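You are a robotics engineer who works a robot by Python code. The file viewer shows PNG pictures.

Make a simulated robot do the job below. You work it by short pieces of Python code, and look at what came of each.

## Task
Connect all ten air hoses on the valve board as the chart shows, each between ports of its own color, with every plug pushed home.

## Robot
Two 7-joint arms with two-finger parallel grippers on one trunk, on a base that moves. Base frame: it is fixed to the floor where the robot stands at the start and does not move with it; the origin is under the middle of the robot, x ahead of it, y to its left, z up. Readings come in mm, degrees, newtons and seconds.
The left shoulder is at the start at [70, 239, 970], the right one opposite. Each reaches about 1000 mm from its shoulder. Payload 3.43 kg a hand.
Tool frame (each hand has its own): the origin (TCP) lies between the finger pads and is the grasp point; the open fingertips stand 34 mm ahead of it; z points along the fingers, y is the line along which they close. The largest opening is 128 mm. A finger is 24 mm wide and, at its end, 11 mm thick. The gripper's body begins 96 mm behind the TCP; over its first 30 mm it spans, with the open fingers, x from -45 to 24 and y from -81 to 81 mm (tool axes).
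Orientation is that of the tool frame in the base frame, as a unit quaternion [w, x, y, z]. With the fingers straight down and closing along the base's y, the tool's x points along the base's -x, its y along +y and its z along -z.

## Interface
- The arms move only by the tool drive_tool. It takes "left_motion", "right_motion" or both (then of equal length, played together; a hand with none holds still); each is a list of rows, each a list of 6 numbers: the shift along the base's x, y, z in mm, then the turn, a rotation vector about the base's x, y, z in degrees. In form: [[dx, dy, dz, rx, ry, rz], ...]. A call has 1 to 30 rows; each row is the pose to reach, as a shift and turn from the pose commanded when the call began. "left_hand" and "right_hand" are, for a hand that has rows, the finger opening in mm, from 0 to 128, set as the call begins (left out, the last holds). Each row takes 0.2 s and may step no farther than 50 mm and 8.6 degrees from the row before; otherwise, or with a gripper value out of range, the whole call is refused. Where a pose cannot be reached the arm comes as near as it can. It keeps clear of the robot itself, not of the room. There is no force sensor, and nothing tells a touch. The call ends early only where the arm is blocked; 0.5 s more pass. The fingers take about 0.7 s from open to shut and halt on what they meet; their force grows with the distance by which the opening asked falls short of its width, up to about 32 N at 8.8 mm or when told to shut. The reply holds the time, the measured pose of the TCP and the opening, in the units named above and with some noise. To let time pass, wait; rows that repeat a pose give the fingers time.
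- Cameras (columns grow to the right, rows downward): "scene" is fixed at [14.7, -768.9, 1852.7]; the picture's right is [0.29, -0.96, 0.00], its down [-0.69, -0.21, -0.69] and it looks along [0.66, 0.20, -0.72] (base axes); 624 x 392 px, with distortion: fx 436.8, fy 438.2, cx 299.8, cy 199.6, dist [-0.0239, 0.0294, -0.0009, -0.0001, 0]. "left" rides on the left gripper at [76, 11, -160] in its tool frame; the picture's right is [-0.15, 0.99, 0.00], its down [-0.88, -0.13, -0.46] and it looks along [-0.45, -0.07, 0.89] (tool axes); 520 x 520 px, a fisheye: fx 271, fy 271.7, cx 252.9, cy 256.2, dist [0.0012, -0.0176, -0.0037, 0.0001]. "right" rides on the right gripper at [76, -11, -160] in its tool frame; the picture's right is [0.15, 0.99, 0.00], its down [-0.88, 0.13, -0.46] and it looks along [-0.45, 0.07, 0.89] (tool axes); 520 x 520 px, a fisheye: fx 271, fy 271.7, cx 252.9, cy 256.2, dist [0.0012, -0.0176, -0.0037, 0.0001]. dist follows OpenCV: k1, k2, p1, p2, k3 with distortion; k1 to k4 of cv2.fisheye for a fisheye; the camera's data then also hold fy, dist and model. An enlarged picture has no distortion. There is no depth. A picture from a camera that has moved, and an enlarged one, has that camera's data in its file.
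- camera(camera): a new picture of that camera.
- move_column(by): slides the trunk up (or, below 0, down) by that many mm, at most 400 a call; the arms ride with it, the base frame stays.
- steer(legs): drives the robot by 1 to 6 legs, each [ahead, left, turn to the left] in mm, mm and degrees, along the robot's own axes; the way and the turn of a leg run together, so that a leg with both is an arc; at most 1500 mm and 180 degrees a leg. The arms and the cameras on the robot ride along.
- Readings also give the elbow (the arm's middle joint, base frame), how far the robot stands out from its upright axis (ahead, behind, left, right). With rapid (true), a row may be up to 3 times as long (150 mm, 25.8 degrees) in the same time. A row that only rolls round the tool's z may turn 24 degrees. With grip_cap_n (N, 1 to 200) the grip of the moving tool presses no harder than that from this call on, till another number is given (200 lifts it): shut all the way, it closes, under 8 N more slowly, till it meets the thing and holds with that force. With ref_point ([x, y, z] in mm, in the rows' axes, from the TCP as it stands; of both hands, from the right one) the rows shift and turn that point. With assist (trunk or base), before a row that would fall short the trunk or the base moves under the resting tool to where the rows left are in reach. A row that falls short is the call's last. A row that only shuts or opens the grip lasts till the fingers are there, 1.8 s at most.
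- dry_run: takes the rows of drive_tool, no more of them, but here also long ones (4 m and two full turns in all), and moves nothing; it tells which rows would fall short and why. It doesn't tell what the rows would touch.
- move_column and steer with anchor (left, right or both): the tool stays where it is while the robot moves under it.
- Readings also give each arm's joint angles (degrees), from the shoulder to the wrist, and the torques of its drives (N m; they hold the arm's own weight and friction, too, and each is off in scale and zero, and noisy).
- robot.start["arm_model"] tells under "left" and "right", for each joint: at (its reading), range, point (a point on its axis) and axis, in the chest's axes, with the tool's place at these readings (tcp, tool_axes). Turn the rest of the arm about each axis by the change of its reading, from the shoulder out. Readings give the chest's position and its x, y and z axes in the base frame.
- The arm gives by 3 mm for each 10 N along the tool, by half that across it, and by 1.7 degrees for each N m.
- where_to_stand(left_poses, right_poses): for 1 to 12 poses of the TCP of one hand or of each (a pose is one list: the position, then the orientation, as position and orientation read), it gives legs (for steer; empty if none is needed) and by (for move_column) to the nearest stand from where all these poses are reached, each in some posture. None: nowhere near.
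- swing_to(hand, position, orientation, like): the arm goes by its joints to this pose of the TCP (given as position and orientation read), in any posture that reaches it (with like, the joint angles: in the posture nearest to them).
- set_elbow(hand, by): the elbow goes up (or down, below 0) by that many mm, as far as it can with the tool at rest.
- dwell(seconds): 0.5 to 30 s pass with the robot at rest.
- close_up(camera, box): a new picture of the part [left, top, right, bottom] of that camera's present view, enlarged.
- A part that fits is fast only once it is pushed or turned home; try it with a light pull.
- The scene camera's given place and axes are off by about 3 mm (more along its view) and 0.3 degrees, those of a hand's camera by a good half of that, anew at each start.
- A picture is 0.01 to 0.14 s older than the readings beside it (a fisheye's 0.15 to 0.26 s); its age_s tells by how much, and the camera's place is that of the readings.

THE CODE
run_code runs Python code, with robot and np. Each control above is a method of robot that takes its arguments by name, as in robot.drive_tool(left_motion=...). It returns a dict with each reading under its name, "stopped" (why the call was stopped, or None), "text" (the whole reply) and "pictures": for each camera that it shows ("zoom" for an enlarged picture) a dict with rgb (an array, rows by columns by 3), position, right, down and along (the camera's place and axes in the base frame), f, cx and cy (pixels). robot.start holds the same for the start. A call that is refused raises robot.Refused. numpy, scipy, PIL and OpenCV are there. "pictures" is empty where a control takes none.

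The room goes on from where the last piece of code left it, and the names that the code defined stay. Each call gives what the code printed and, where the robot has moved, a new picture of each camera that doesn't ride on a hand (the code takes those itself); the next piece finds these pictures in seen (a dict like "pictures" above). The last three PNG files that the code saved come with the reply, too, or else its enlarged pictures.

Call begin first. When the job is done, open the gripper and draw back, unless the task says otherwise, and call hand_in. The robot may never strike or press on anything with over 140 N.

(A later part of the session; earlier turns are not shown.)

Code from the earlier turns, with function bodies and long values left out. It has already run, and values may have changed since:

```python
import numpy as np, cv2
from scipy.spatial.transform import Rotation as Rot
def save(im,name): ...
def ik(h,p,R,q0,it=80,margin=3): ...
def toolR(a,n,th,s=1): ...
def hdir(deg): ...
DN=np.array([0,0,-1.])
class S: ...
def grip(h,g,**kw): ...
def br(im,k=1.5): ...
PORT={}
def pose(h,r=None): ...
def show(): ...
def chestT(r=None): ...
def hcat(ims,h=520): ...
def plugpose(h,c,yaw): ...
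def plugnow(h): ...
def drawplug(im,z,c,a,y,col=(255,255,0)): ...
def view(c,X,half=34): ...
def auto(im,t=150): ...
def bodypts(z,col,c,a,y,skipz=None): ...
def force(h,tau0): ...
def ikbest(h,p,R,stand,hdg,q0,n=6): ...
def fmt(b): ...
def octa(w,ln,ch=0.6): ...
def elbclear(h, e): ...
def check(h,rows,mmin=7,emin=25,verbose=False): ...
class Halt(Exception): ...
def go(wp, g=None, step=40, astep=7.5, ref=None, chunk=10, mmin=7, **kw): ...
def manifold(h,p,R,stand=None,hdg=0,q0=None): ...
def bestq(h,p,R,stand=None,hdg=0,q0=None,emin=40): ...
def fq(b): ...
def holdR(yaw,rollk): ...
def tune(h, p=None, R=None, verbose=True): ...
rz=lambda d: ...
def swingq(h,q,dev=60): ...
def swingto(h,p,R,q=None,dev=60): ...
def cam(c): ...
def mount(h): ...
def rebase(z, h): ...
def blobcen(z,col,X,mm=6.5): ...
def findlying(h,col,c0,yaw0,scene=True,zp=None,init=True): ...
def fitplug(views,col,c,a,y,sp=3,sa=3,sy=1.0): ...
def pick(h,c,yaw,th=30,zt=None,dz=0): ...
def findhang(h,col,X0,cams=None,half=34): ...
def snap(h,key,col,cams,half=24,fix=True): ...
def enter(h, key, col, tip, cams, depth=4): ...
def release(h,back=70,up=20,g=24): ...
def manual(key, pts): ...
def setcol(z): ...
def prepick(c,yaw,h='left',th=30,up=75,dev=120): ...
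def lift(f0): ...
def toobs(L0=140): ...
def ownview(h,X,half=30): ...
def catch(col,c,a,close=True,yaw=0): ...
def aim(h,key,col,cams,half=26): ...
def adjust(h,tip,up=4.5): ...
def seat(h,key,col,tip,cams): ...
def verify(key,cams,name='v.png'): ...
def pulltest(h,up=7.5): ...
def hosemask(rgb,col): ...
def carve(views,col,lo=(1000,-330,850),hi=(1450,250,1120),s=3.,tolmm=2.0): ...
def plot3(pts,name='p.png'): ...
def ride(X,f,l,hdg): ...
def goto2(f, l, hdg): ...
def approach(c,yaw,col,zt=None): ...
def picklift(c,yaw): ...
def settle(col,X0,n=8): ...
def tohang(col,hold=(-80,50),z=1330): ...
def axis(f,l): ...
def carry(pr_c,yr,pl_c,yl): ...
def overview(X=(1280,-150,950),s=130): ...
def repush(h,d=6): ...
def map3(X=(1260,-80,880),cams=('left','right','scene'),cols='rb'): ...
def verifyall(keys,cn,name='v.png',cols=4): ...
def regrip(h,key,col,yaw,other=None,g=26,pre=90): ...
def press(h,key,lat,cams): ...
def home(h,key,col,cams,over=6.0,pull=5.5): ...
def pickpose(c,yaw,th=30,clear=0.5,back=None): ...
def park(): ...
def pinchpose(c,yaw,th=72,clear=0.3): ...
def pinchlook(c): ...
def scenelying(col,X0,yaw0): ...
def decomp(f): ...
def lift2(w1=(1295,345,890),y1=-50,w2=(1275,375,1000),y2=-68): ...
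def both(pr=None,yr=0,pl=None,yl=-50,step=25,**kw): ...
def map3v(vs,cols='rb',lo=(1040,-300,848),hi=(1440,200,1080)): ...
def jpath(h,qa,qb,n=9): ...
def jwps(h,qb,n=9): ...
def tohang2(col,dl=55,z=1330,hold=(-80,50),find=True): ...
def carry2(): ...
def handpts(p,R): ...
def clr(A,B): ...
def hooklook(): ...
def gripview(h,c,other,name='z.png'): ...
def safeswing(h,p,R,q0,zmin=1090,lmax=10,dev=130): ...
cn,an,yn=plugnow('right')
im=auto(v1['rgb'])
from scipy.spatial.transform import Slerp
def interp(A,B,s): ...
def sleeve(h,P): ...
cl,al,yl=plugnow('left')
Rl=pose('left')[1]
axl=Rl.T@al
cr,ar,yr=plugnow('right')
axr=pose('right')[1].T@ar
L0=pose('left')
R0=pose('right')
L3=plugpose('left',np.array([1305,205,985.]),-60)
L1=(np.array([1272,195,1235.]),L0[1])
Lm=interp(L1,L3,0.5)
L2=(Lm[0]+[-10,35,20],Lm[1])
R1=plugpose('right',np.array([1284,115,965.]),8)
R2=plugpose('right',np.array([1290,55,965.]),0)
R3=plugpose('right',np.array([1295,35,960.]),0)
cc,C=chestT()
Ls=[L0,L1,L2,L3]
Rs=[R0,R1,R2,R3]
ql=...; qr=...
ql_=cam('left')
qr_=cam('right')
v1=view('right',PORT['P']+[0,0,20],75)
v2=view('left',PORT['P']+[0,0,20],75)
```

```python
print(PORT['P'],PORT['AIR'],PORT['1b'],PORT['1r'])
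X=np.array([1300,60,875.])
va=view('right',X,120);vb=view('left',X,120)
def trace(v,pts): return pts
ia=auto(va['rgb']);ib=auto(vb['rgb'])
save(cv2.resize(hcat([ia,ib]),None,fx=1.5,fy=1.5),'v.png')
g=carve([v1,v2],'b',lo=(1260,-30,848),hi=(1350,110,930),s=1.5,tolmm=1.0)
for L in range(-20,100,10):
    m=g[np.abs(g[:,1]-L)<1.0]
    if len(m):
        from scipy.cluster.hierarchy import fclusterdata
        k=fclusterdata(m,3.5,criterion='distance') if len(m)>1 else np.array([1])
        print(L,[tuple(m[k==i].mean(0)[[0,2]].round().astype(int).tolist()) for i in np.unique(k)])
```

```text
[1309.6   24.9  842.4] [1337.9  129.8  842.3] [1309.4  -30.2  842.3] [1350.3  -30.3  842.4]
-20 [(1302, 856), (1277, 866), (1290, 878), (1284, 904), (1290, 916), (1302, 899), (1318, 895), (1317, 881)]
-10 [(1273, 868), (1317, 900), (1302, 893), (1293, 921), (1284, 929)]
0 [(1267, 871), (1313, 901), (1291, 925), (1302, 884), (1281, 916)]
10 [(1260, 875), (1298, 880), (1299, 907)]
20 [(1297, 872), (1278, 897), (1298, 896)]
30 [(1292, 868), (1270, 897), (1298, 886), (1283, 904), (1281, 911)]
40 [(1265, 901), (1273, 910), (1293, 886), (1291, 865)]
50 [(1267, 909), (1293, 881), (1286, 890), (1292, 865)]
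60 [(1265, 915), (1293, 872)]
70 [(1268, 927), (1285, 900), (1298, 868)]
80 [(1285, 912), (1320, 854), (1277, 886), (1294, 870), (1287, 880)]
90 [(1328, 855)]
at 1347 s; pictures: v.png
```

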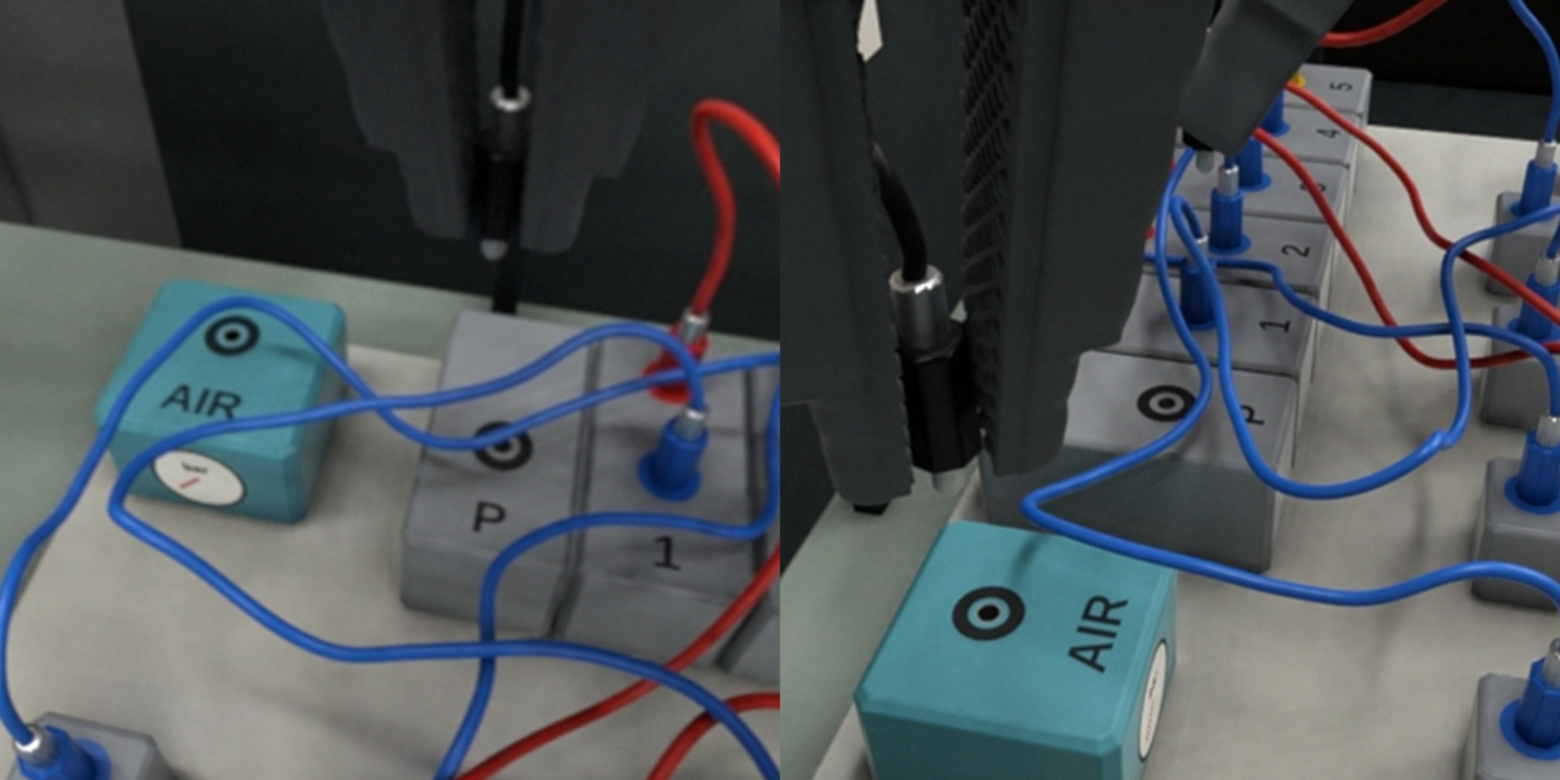

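```python
YR=-15
for pr,pl in [((1328,27,955),(1305,215,975)),((1328,27,900),(1305,215,955)),((1328,26,874),(1305,215,945)),((1310,25,866),(1305,215,945)),((1310,25,854),(1305,215,945))]:
    A=plugpose('left',np.array(pl,float),-60);B=plugpose('right',np.array(pr,float),YR)
    print(round(clr(A,B)),round(np.linalg.norm(np.array(pr)-pl)))
both(np.array([1328,27,955.]),YR,np.array([1305,215,975.]),-60,step=15)
both(np.array([1328,27,905.]),YR,np.array([1305,215,955.]),-60,step=10)
show()
X=PORT['P']+[0,0,35]
save(hcat([auto(view('right',X,80)['rgb']),auto(view('left',X,80)['rgb']),auto(view('scene',X+[-30,-40,50],110)['rgb'])]),'v.png')
```

```text
88 190
91 197
86 203
88 206
85 211
left [1293.   230.8  981.5] z [0.25, -0.43, -0.87] gap 11.7 q [ 39.  29. -43.  91.  57. -75. -21.] elb [ 958.  526. 1131.]
right [1309.6   31.7  929.9] z [0.48, -0.12, -0.87] gap 11.8 q [ 43.  13. -62.  85.  15. -87.  71.] elb [ 992. -209. 1121.]
t 1349.7 chest [ 627.6  101.5 1419.1] hd -45.4
at 1350 s; pictures: scene, v.png
```

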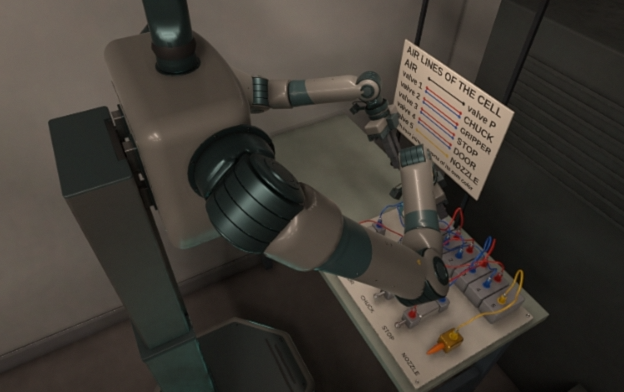

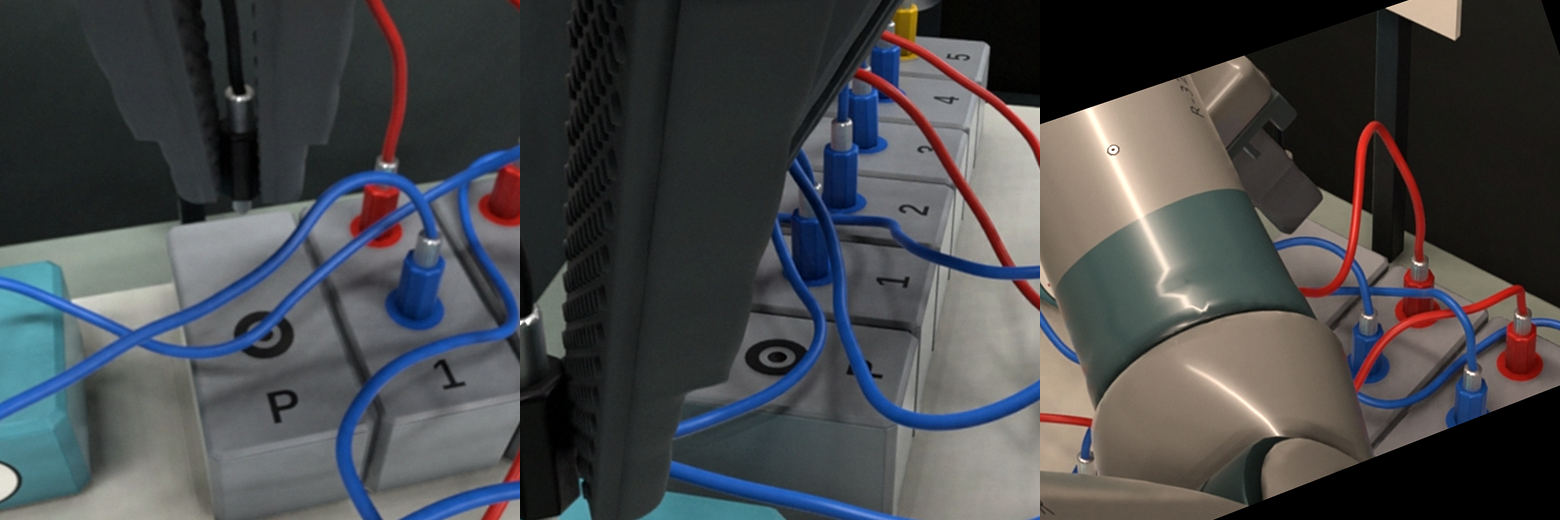

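```python
PL_=np.array([1322,212,945.]);YL=-50
A=plugpose('left',PL_,YL);B=plugpose('right',np.array([1328,26,874.]),YR);hp,hr=handpts(*A);print(clr(A,B),(hp[:,0]+hr).max())
both(None,YR,PL_,YL,step=12)
both(np.array([1328,26,872.]),YR,None,YL,step=7)
show()
X=PORT['P']+[0,0,35]
save(hcat([auto(view('right',X,70)['rgb']),auto(view('left',X,70)['rgb']),auto(view('scene',X+[-30,-40,50],110)['rgb'])]),'v.png')
```

```text
76.76669759354056 1352.2847791629288
left [1309.1  227.8  969.6] z [0.33, -0.38, -0.87] gap 11.7 q [ 38.  27. -42.  91.  49. -73. -11.] elb [ 958.  510. 1124.]
right [1310.9   31.6  898.9] z [0.48, -0.12, -0.87] gap 11.8 q [ 42.  12. -62.  81.  13. -83.  71.] elb [ 983. -205. 1112.]
t 1352.4 chest [ 627.6  101.5 1419.1] hd -45.4
at 1352 s; pictures: scene, v.png
```

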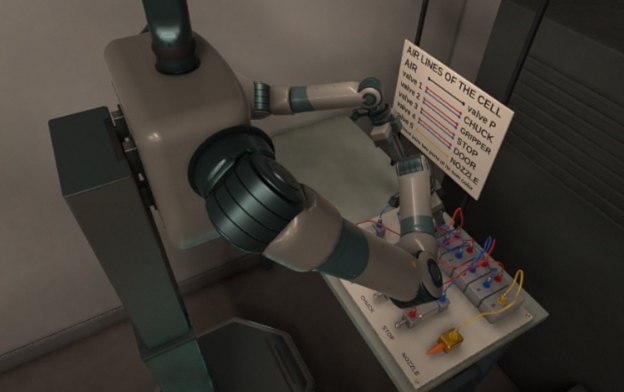

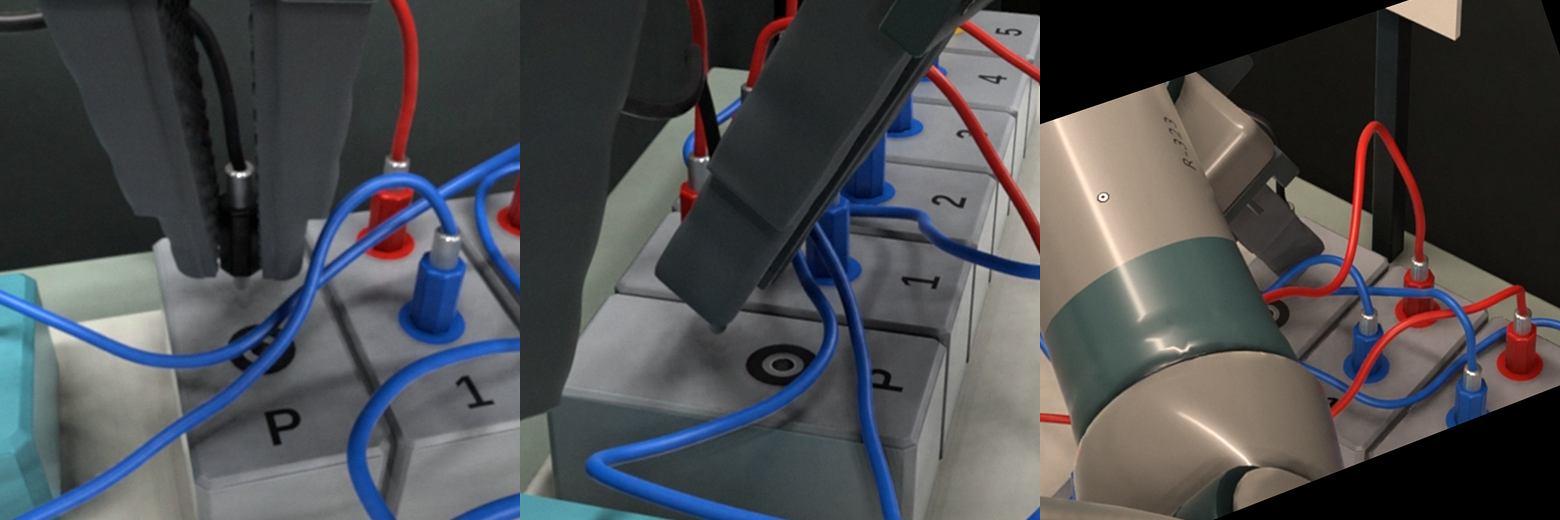

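```python
PL_=np.array([1325,208,895.])
A=plugpose('left',PL_,YL);B=plugpose('right',PORT['P']+[0,0,12],YR);print(clr(A,B))
both(None,YR,PL_,YL,step=12)
both(PORT['P']+[0,0,29],YR,None,YL,step=5)
show()
X=PORT['P']+[0,0,35]
save(hcat([auto(view('right',X,70)['rgb']),auto(view('left',X,70)['rgb']),auto(view('scene',X+[-30,-40,50],110)['rgb'])]),'v.png')
aim('right','P','k',['right','left'])
```

```text
62.15478799079689
left [1309.6  222.7  922.1] z [0.32, -0.38, -0.87] gap 11.7 q [ 36.  25. -43.  85.  48. -68. -14.] elb [ 945.  493. 1114.]
right [1293.4   30.   897.8] z [0.48, -0.13, -0.87] gap 11.8 q [ 40.  13. -62.  85.  12. -85.  72.] elb [ 972. -212. 1105.]
t 1355.2 chest [ 627.3  101.3 1419.1] hd -45.4
right ring 0.57 hole px [278. 397.]
left ring 0.7 hole px [242. 406.]
cmd tip [0.3 0.1 6.9]
at 1355 s; pictures: scene, v.png, z.png
```

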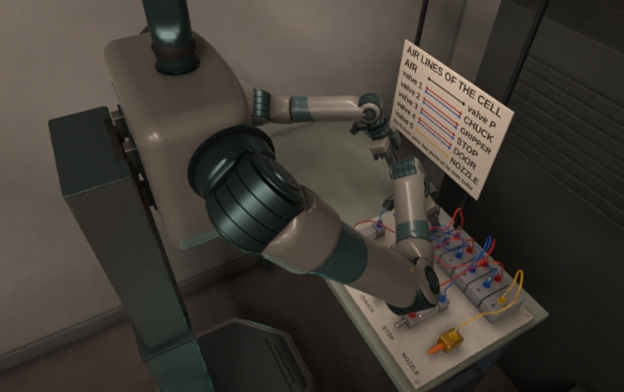

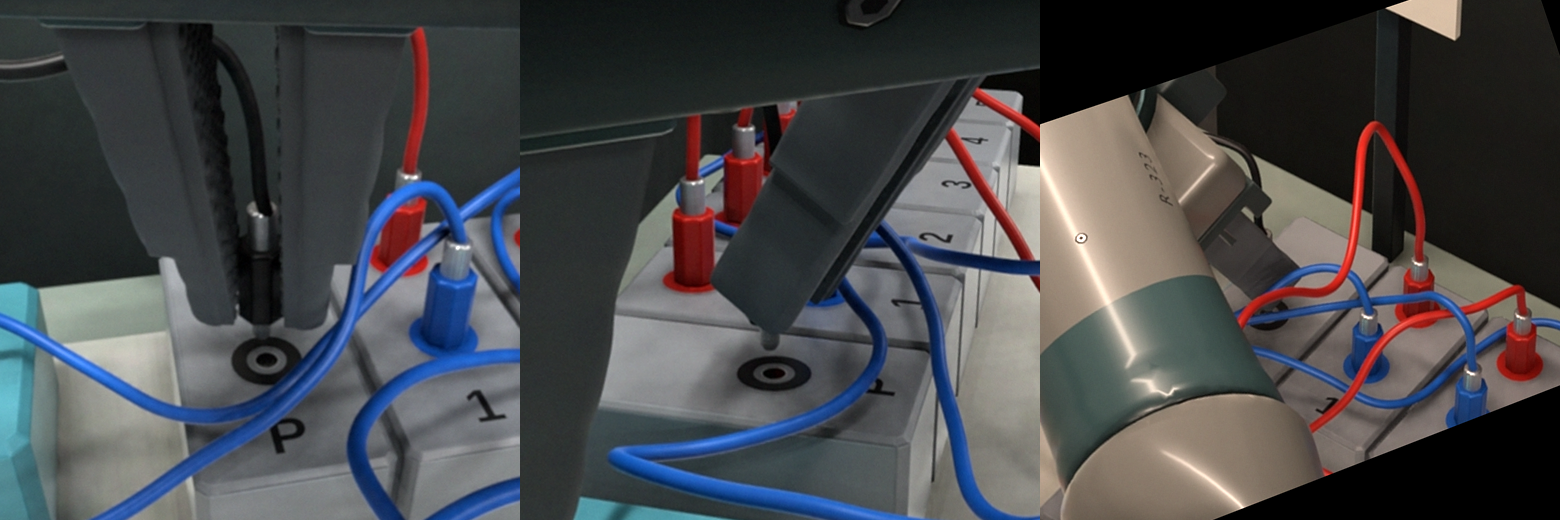

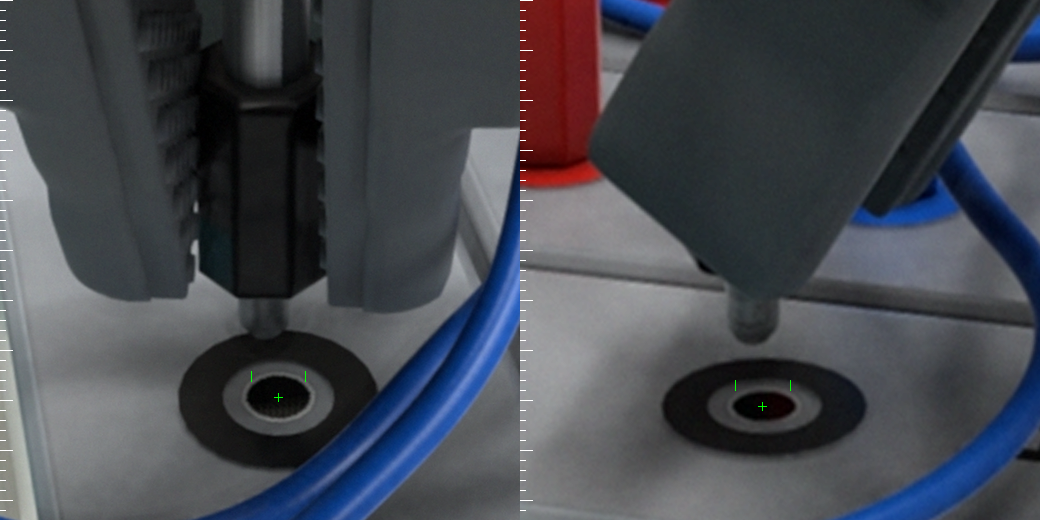

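```python
tip=manual('P',[(264,339,278.5,397),(753,344,764,406)])
adjust('right',tip,4.0)
aim('right','P','k',['right','left'])
```

```text
tip [0.9 1.4 8.2] [0.22, 0.22]
right ring 0.57 hole px [272. 402.]
left ring 0.58 hole px [244. 407.]
cmd tip [-0.6 -1.4  2.7]
at 1356 s; pictures: scene, z.png
```

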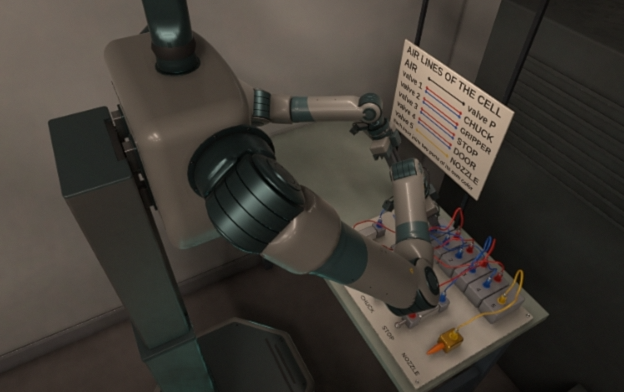

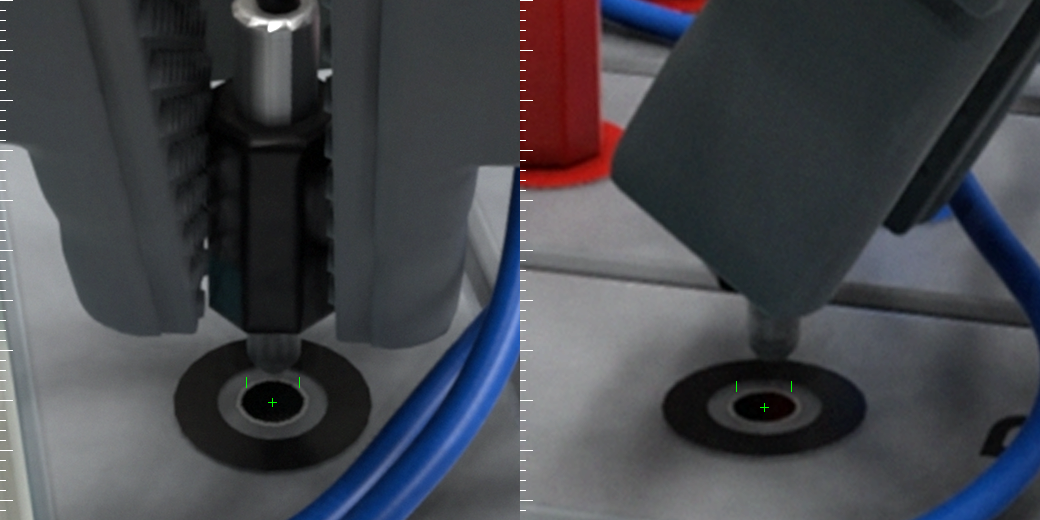

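```python
tip=manual('P',[(274,374,272.5,402),(773,361,764,407)])
tip[:2]*=0.7
seat('right','P','k',tip,['right','left']);show()
```

```text
tip [-1.   0.1  5.7] [0.03, 0.03]
enter: meas-cmd [0.4 1.8 3.3] force [-0.9 -0.1 -5. ]
push: meas-cmd [-0.5  1.   7.9] force [  3.4   1.3 -16.7] gap 11.8
pull: moved [ 0.5 -0.2  0.2] force [-2.6 -3.1  6. ]
push2: moved [ 0.1 -0.1  0.1] force [  3.7  -0.6 -14.3]
face in tool [ 3.2  0.5 41.4] expected [ 3.8  0.  42.8]
left [1309.8  223.9  921.2] z [0.32, -0.38, -0.87] gap 11.7 q [ 36.  25. -43.  85.  48. -68. -14.] elb [ 946.  498. 1110.]
right [1292.    29.1  879.8] z [0.48, -0.13, -0.87] gap 11.8 q [ 39.  13. -63.  83.  11. -82.  73.] elb [ 968. -210. 1104.]
t 1362.4 chest [ 625.8   99.8 1418.9] hd -45.4
at 1362 s; pictures: scene, e.png, z.png
```

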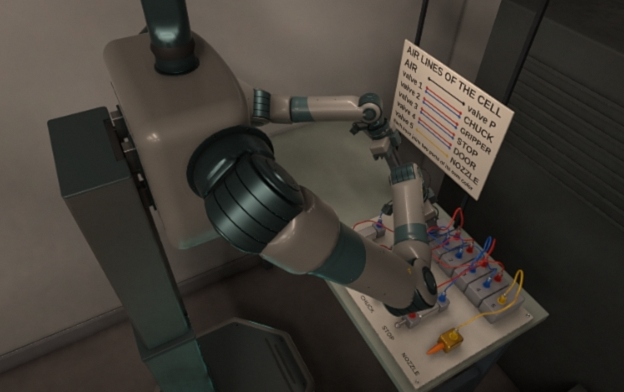

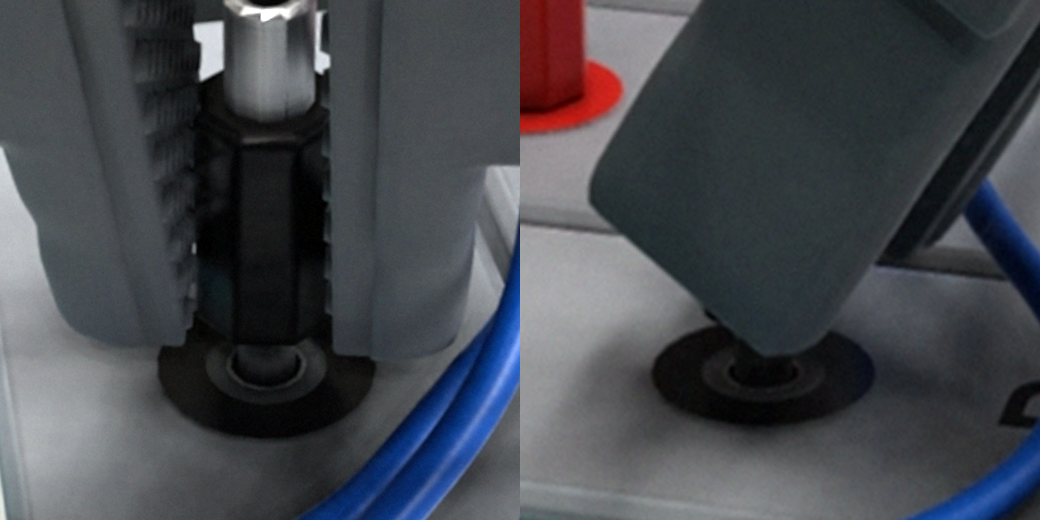

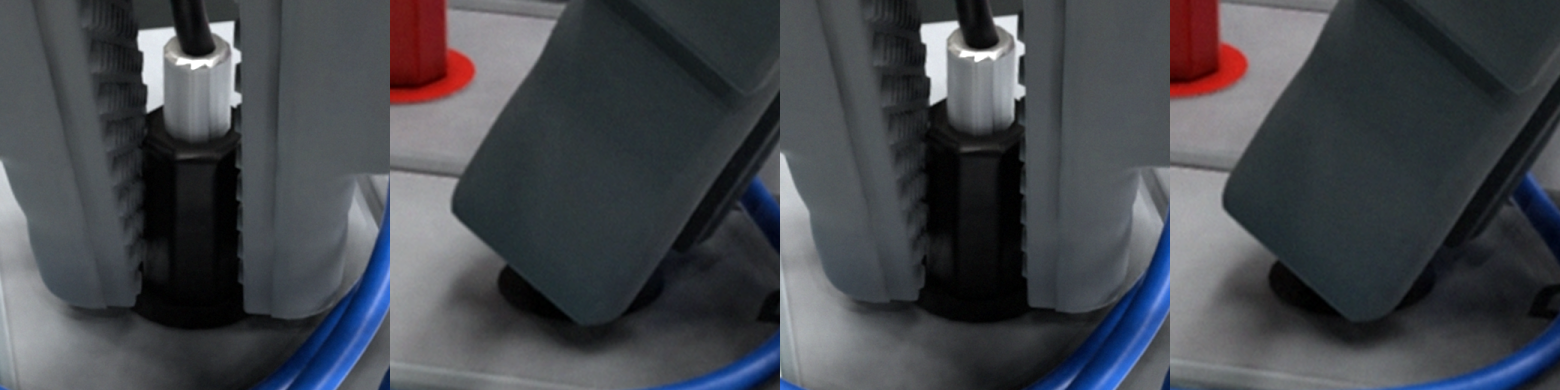

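```python
release('right',back=75,up=25,g=22);show()
verifyall(['P','1b','1r'],'right','v.png');verifyall(['P','1b','1r'],'left','z.png')
ql_=cam('left');qr_=cam('right')
save(hcat([br(ql_['rgb'][::-1,::-1],1.3),br(qr_['rgb'][::-1,::-1],1.3)]),'s.png')
```

```text
left [1309.8  223.8  921.1] z [0.32, -0.38, -0.87] gap 11.7 q [ 36.  25. -43.  85.  48. -68. -14.] elb [ 946.  498. 1110.]
right [1252.6   36.8  967.7] z [0.48, -0.13, -0.87] gap 21.8 q [ 41.  15. -62. 100.  13. -98.  74.] elb [ 974. -224. 1113.]
t 1365.4 chest [ 626.6  100.9 1419.5] hd -45.4
at 1365 s; pictures: scene, v.png, z.png, s.png
```

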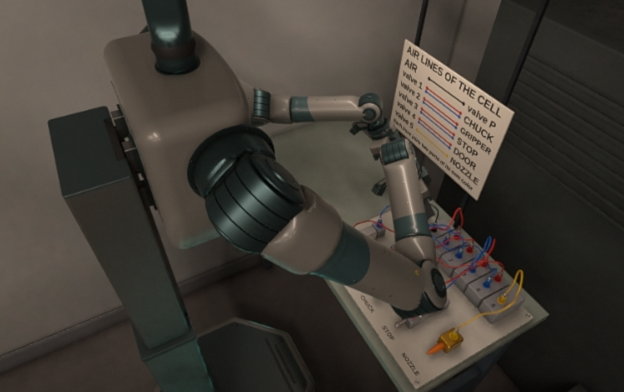

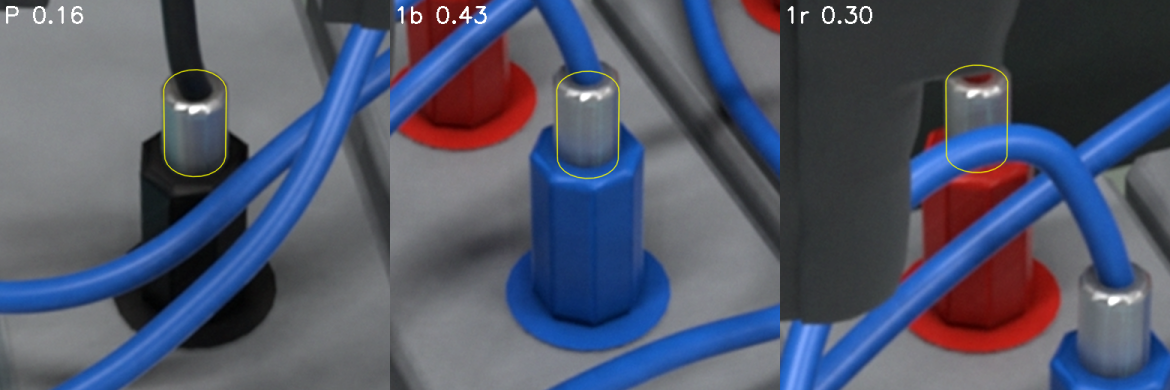

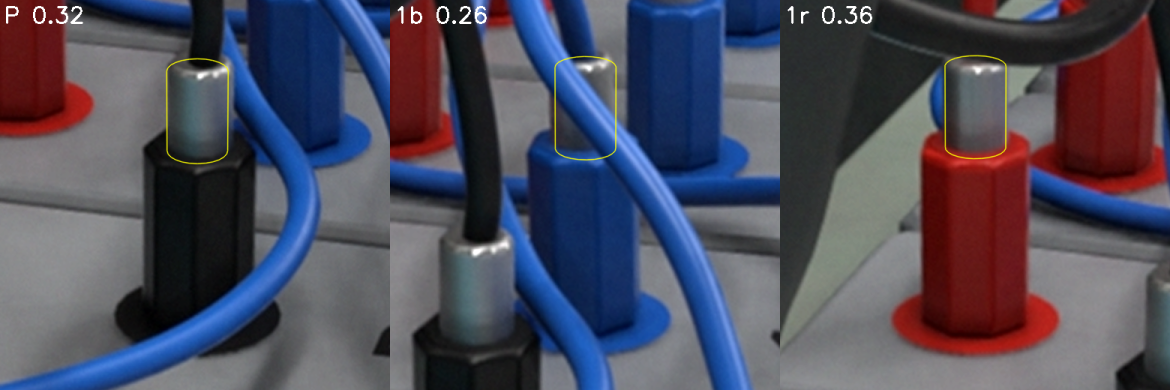

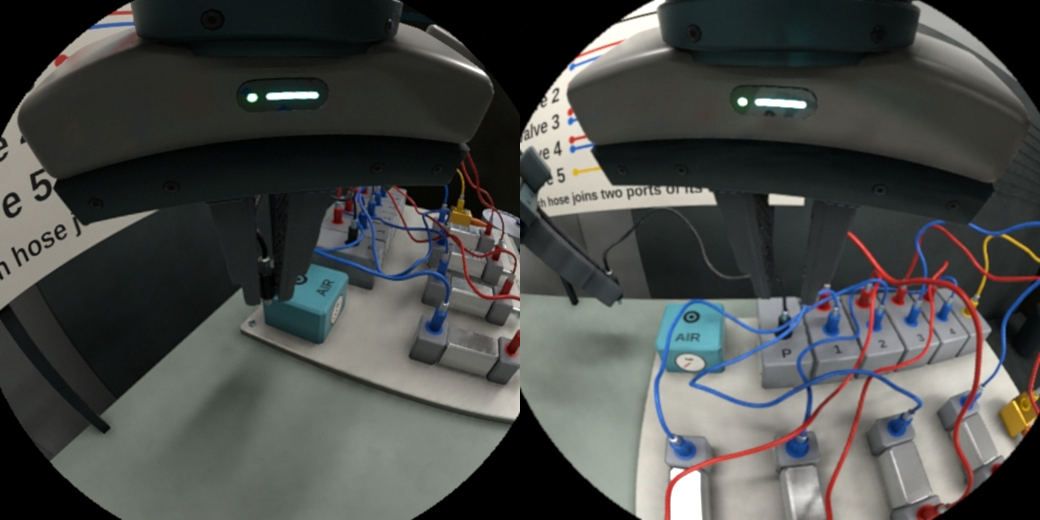

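```python
p,R=pose('right');Pv=(np.array([1150,55,995.]),toolR(DN,hdir(20),50))
cc,C=chestT();q=np.array(S.r['right_joint angles'],float)
for s in (0.3,0.6,1):
    B=interp((p+[-10,5,35],R),Pv,s);q,ok=ik('right',C.T@(B[0]-cc),C.T@B[1],q);print(q.round(),ok,round(clr(pose('left'),B)))
A=plugpose('left',PORT['AIR']+[0,0,12],-55);hp,hr=handpts(*A);print('clr',clr(A,Pv),(hp[:,0]+hr).max())
A=plugpose('left',PORT['AIR']+[14,25,30],-55);hp,hr=handpts(*A);print('clr',clr(A,Pv),(hp[:,0]+hr).max())
go({'right':[(p+[-10,5,35],R),Pv]},step=20)
grip('right',90);show()
X=PORT['AIR']+[0,0,35]
save(hcat([auto(view('right',X,90)['rgb']),auto(view('left',X,70)['rgb']),auto(view('scene',X+[0,0,20],110)['rgb'])]),'v.png')
```

```text
[ 40.  19. -65. 112.  11. -97.  71.] True 89
[ 37.  25. -70. 119.   6. -89.  68.] True 119
[ 35.  31. -75. 125.  -2. -76.  64.] True 132
clr 72.68248787349324 1376.3157264836727
clr 102.38179047933085 1390.3157264836727
left [1309.8  223.4  921.2] z [0.32, -0.38, -0.87] gap 11.7 q [ 36.  25. -43.  85.  48. -68. -14.] elb [ 946.  498. 1110.]
right [1151.1   56.1  995.5] z [0.72, 0.26, -0.64] gap 89.7 q [ 35.  31. -76. 126.  -2. -77.  64.] elb [ 914. -336. 1110.]
t 1368.3 chest [ 625.9   99.8 1419.5] hd -45.4
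at 1368 s; pictures: scene, v.png
```

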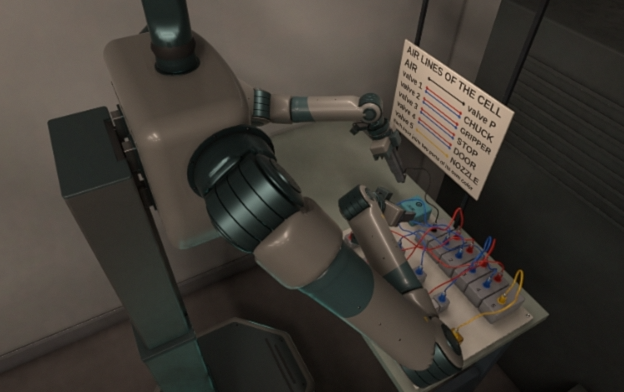

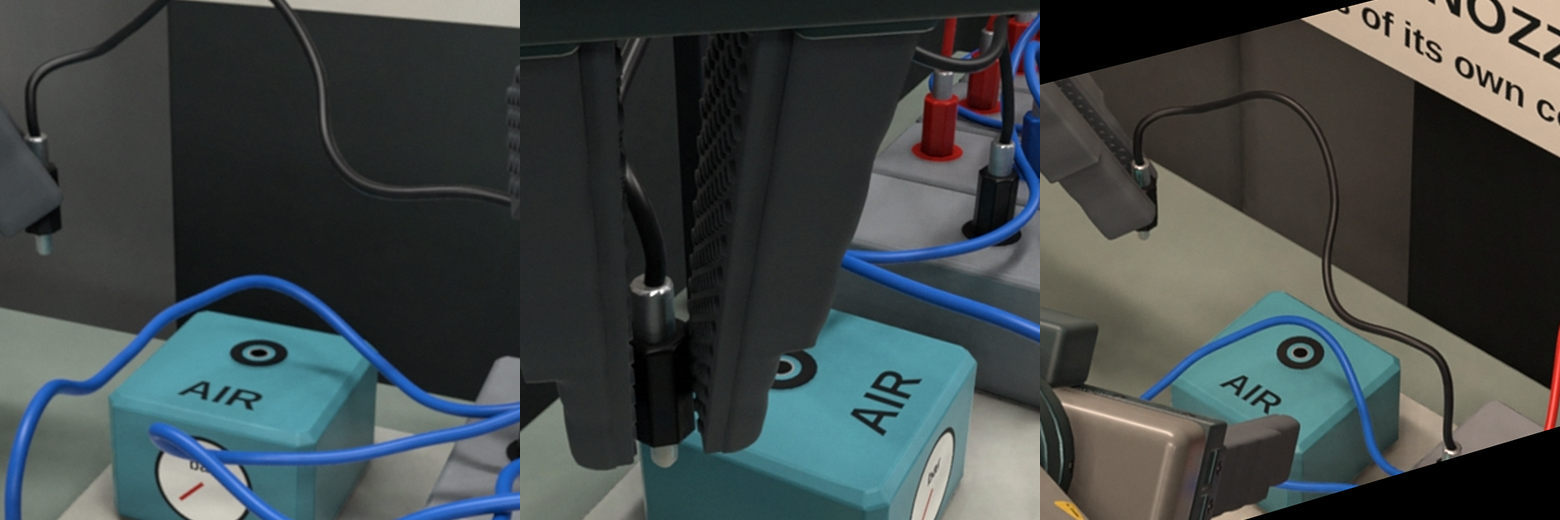

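```python
YL=-55
both(None,0,np.array([1345,175,876.]),YL,step=10)
both(None,0,PORT['AIR']+[6,12,30],YL,step=7)
X=PORT['AIR']+[0,0,35]
ims=[auto(view('right',X,70)['rgb']),auto(view('scene',X+[0,0,20],90)['rgb'])]
both(None,0,PORT['AIR']+[0,0,29],YL,step=5);show()
save(hcat(ims+[auto(view('scene',X+[0,0,20],90)['rgb'])]),'v.png')
aim('left','AIR','k',['left','right','scene'])
```

```text
left [1327.   146.   898.4] z [0.28, -0.41, -0.87] gap 11.7 q [ 39.  16. -47.  74.  47. -65. -19.] elb [ 976.  432. 1109.]
right [1151.    55.6  995.4] z [0.72, 0.26, -0.64] gap 89.7 q [ 35.  31. -76. 126.  -2. -77.  64.] elb [ 914. -336. 1110.]
t 1372.2 chest [ 625.9   99.3 1419.5] hd -45.4
left ring 0.73 hole px [255. 379.]
right ring 0.65 hole px [255. 423.]
scene ring 0.69 hole px [261. 381.]
cmd tip [ 0.1 -0.1  7.1]
at 1372 s; pictures: scene, v.png, z.png
```

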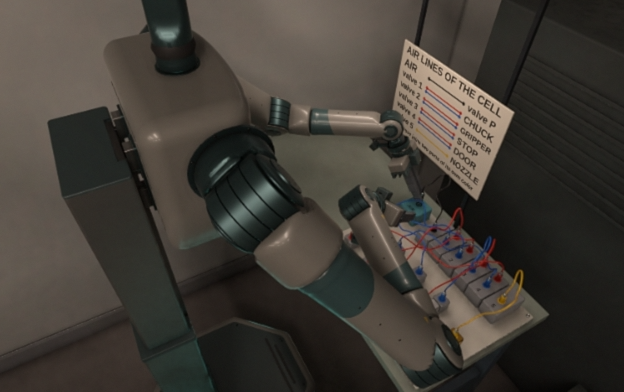

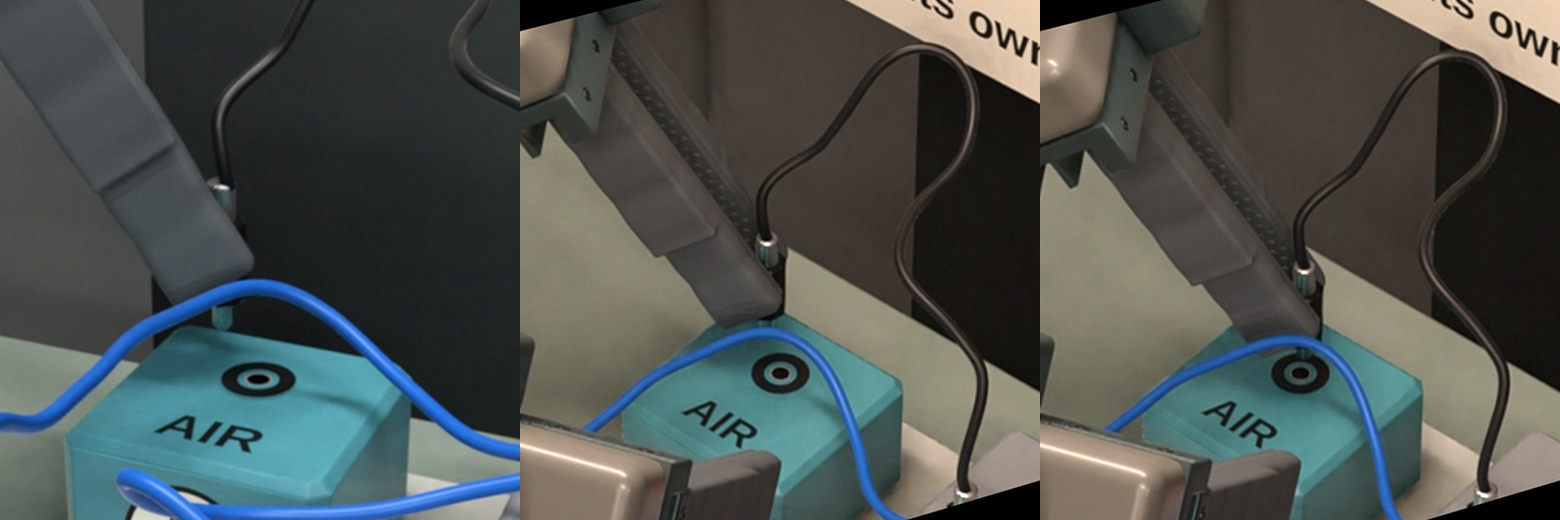

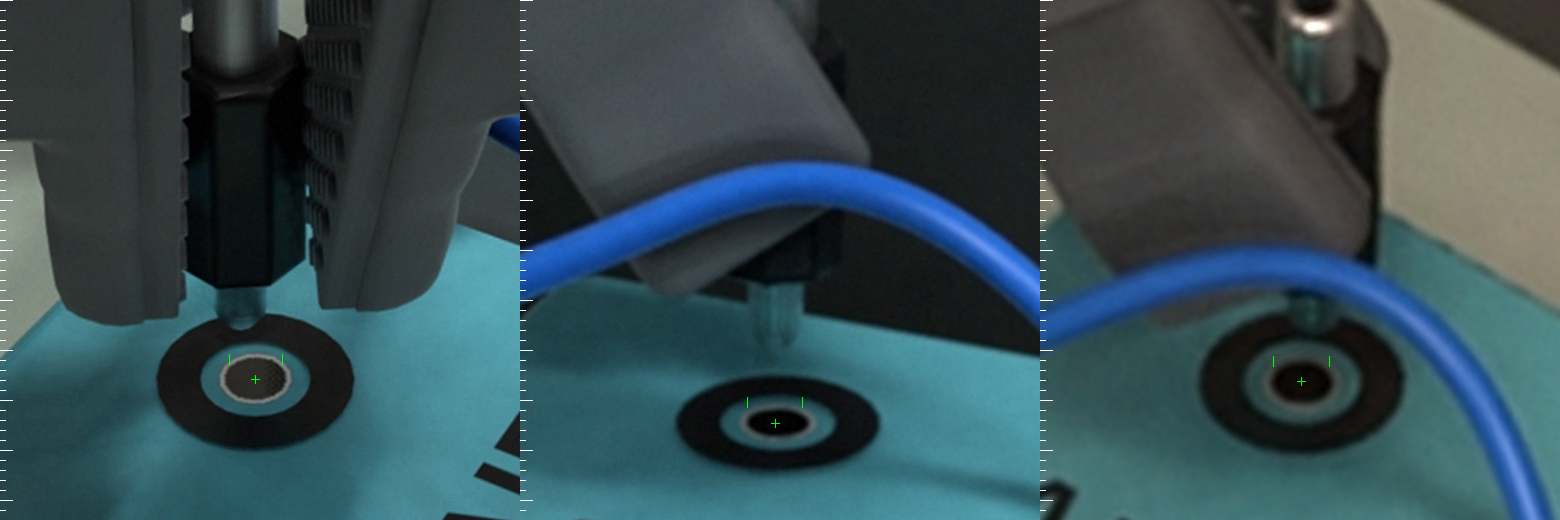

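```python
tip=manual('AIR',[(241,330,255.5,379),(776,351,778,423),(1314,338,1302,382)])
adjust('left',tip,4.0)
aim('left','AIR','k',['left','right','scene'])
```

```text
tip [1.4 0.2 7.2] [0.14, 0.81, 0.88]
left ring 0.65 hole px [260. 388.]
right ring 0.58 hole px [255. 424.]
scene ring 0.47 hole px [260. 382.]
cmd tip [-1.3 -0.3  3.9]
at 1373 s; pictures: scene, z.png
```

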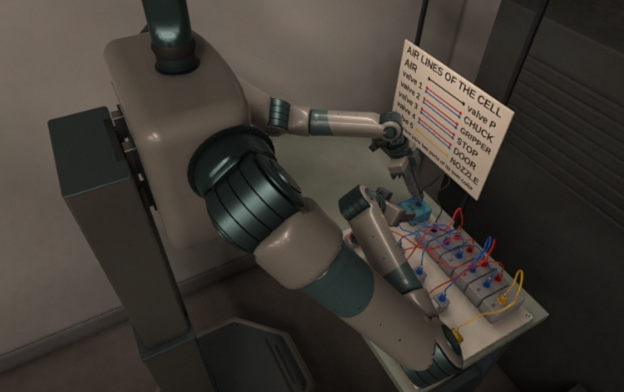

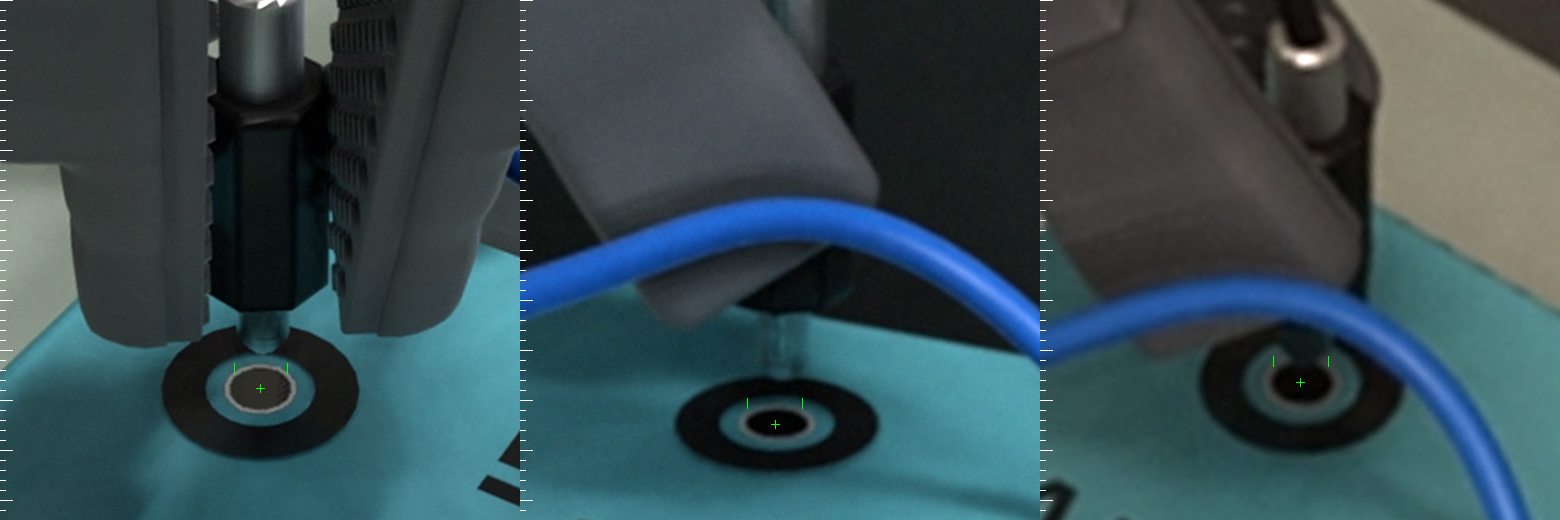

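```python
tip=manual('AIR',[(264.5,353,260.5,388),(786,381,777,424),(1305,365,1302,382)])
tip[:2]*=0.7
seat('left','AIR','k',tip,['left','right']);show()
```

```text
tip [-0.2 -0.9  5.1] [0.29, 0.42, 0.64]
enter: meas-cmd [ 0.6 -0.8  2.5] force [ 0.3 -2.5 -4.3]
push: meas-cmd [ 0.1 -1.2  7.9] force [  4.   -5.  -15.9] gap 11.7
pull: moved [ 0.4 -0.3  0.3] force [-1.3  1.2  7.7]
push2: moved [0.  0.1 0. ] force [  4.5  -3.1 -12. ]
face in tool [ 2.1  1.2 43.8] expected [ 1.7 -0.  43.7]
left [1325.4  145.7  881.3] z [0.29, -0.41, -0.86] gap 11.7 q [ 38.  16. -47.  72.  47. -63. -21.] elb [ 970.  429. 1105.]
right [1150.5   53.7  996.3] z [0.72, 0.26, -0.64] gap 89.7 q [ 35.  31. -76. 125.  -2. -77.  64.] elb [ 914. -336. 1110.]
t 1379.6 chest [ 625.5  100.3 1419.8] hd -45.4
at 1380 s; pictures: scene, e.png, z.png
```

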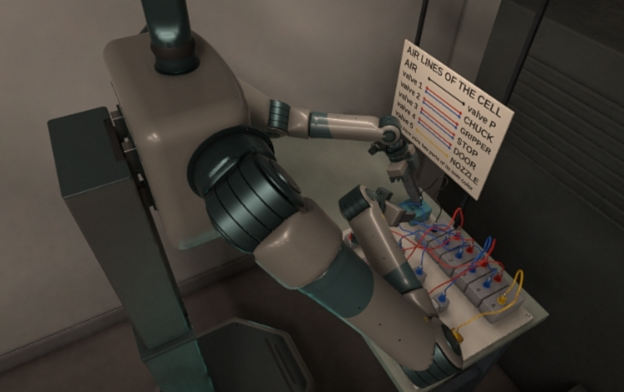

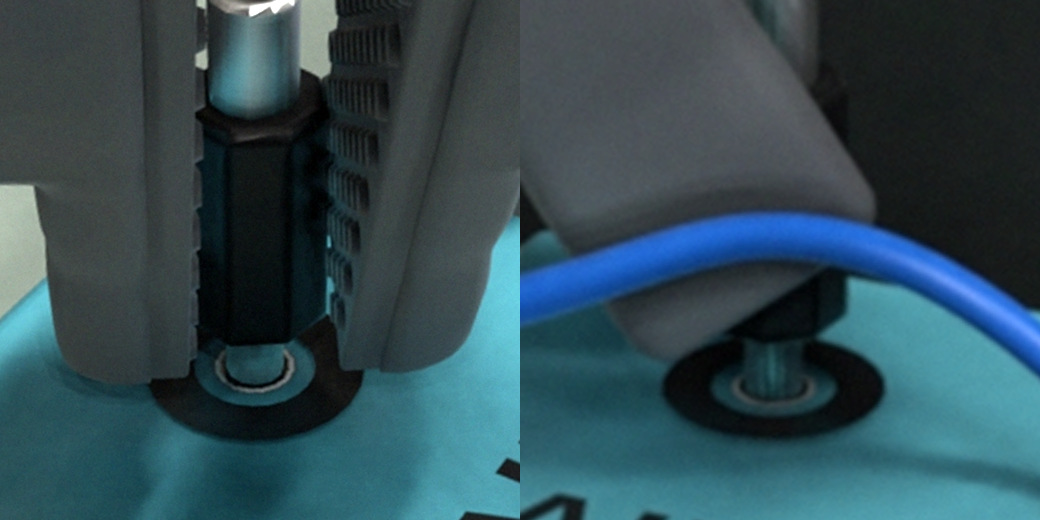

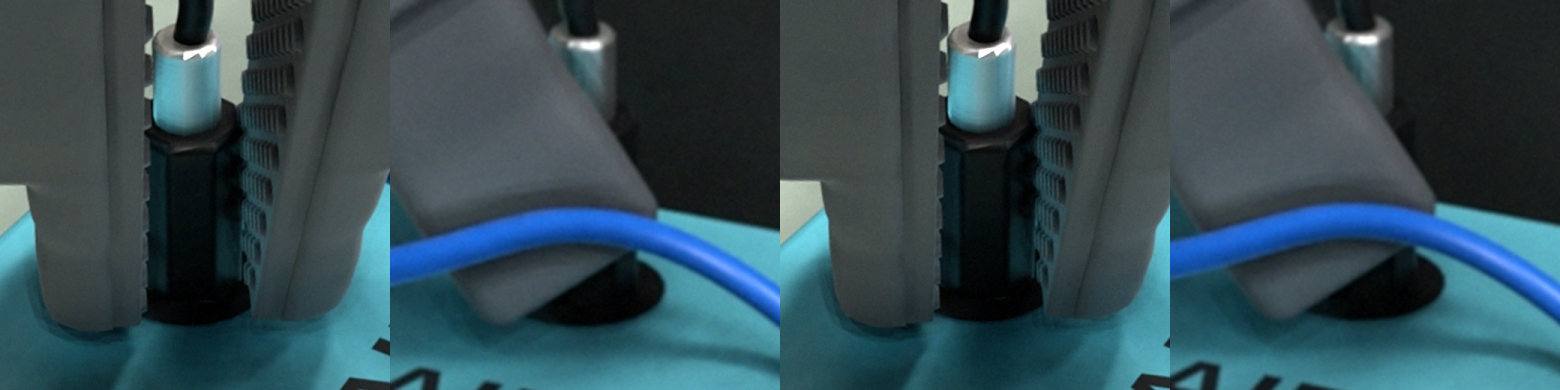

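```python
release('left',back=75,up=25,g=22);show()
verifyall(['AIR','P','Gb','1b'],'right','v.png');verifyall(['AIR','P','1r','1b'],'left','z.png')
ql_=cam('left');qr_=cam('right')
save(hcat([br(ql_['rgb'][::-1,::-1],1.3),br(qr_['rgb'][::-1,::-1],1.3)]),'s.png')
```

```text
left [1303.1  177.4  967.9] z [0.29, -0.41, -0.86] gap 21.9 q [ 39.  23. -44.  89.  49. -74. -14.] elb [ 968.  480. 1122.]
right [1150.3   53.7  996.2] z [0.72, 0.26, -0.64] gap 89.7 q [ 35.  31. -76. 125.  -2. -77.  64.] elb [ 914. -336. 1110.]
t 1383.3 chest [ 626.1  100.4 1420. ] hd -45.4
at 1383 s; pictures: scene, v.png, z.png, s.png
```

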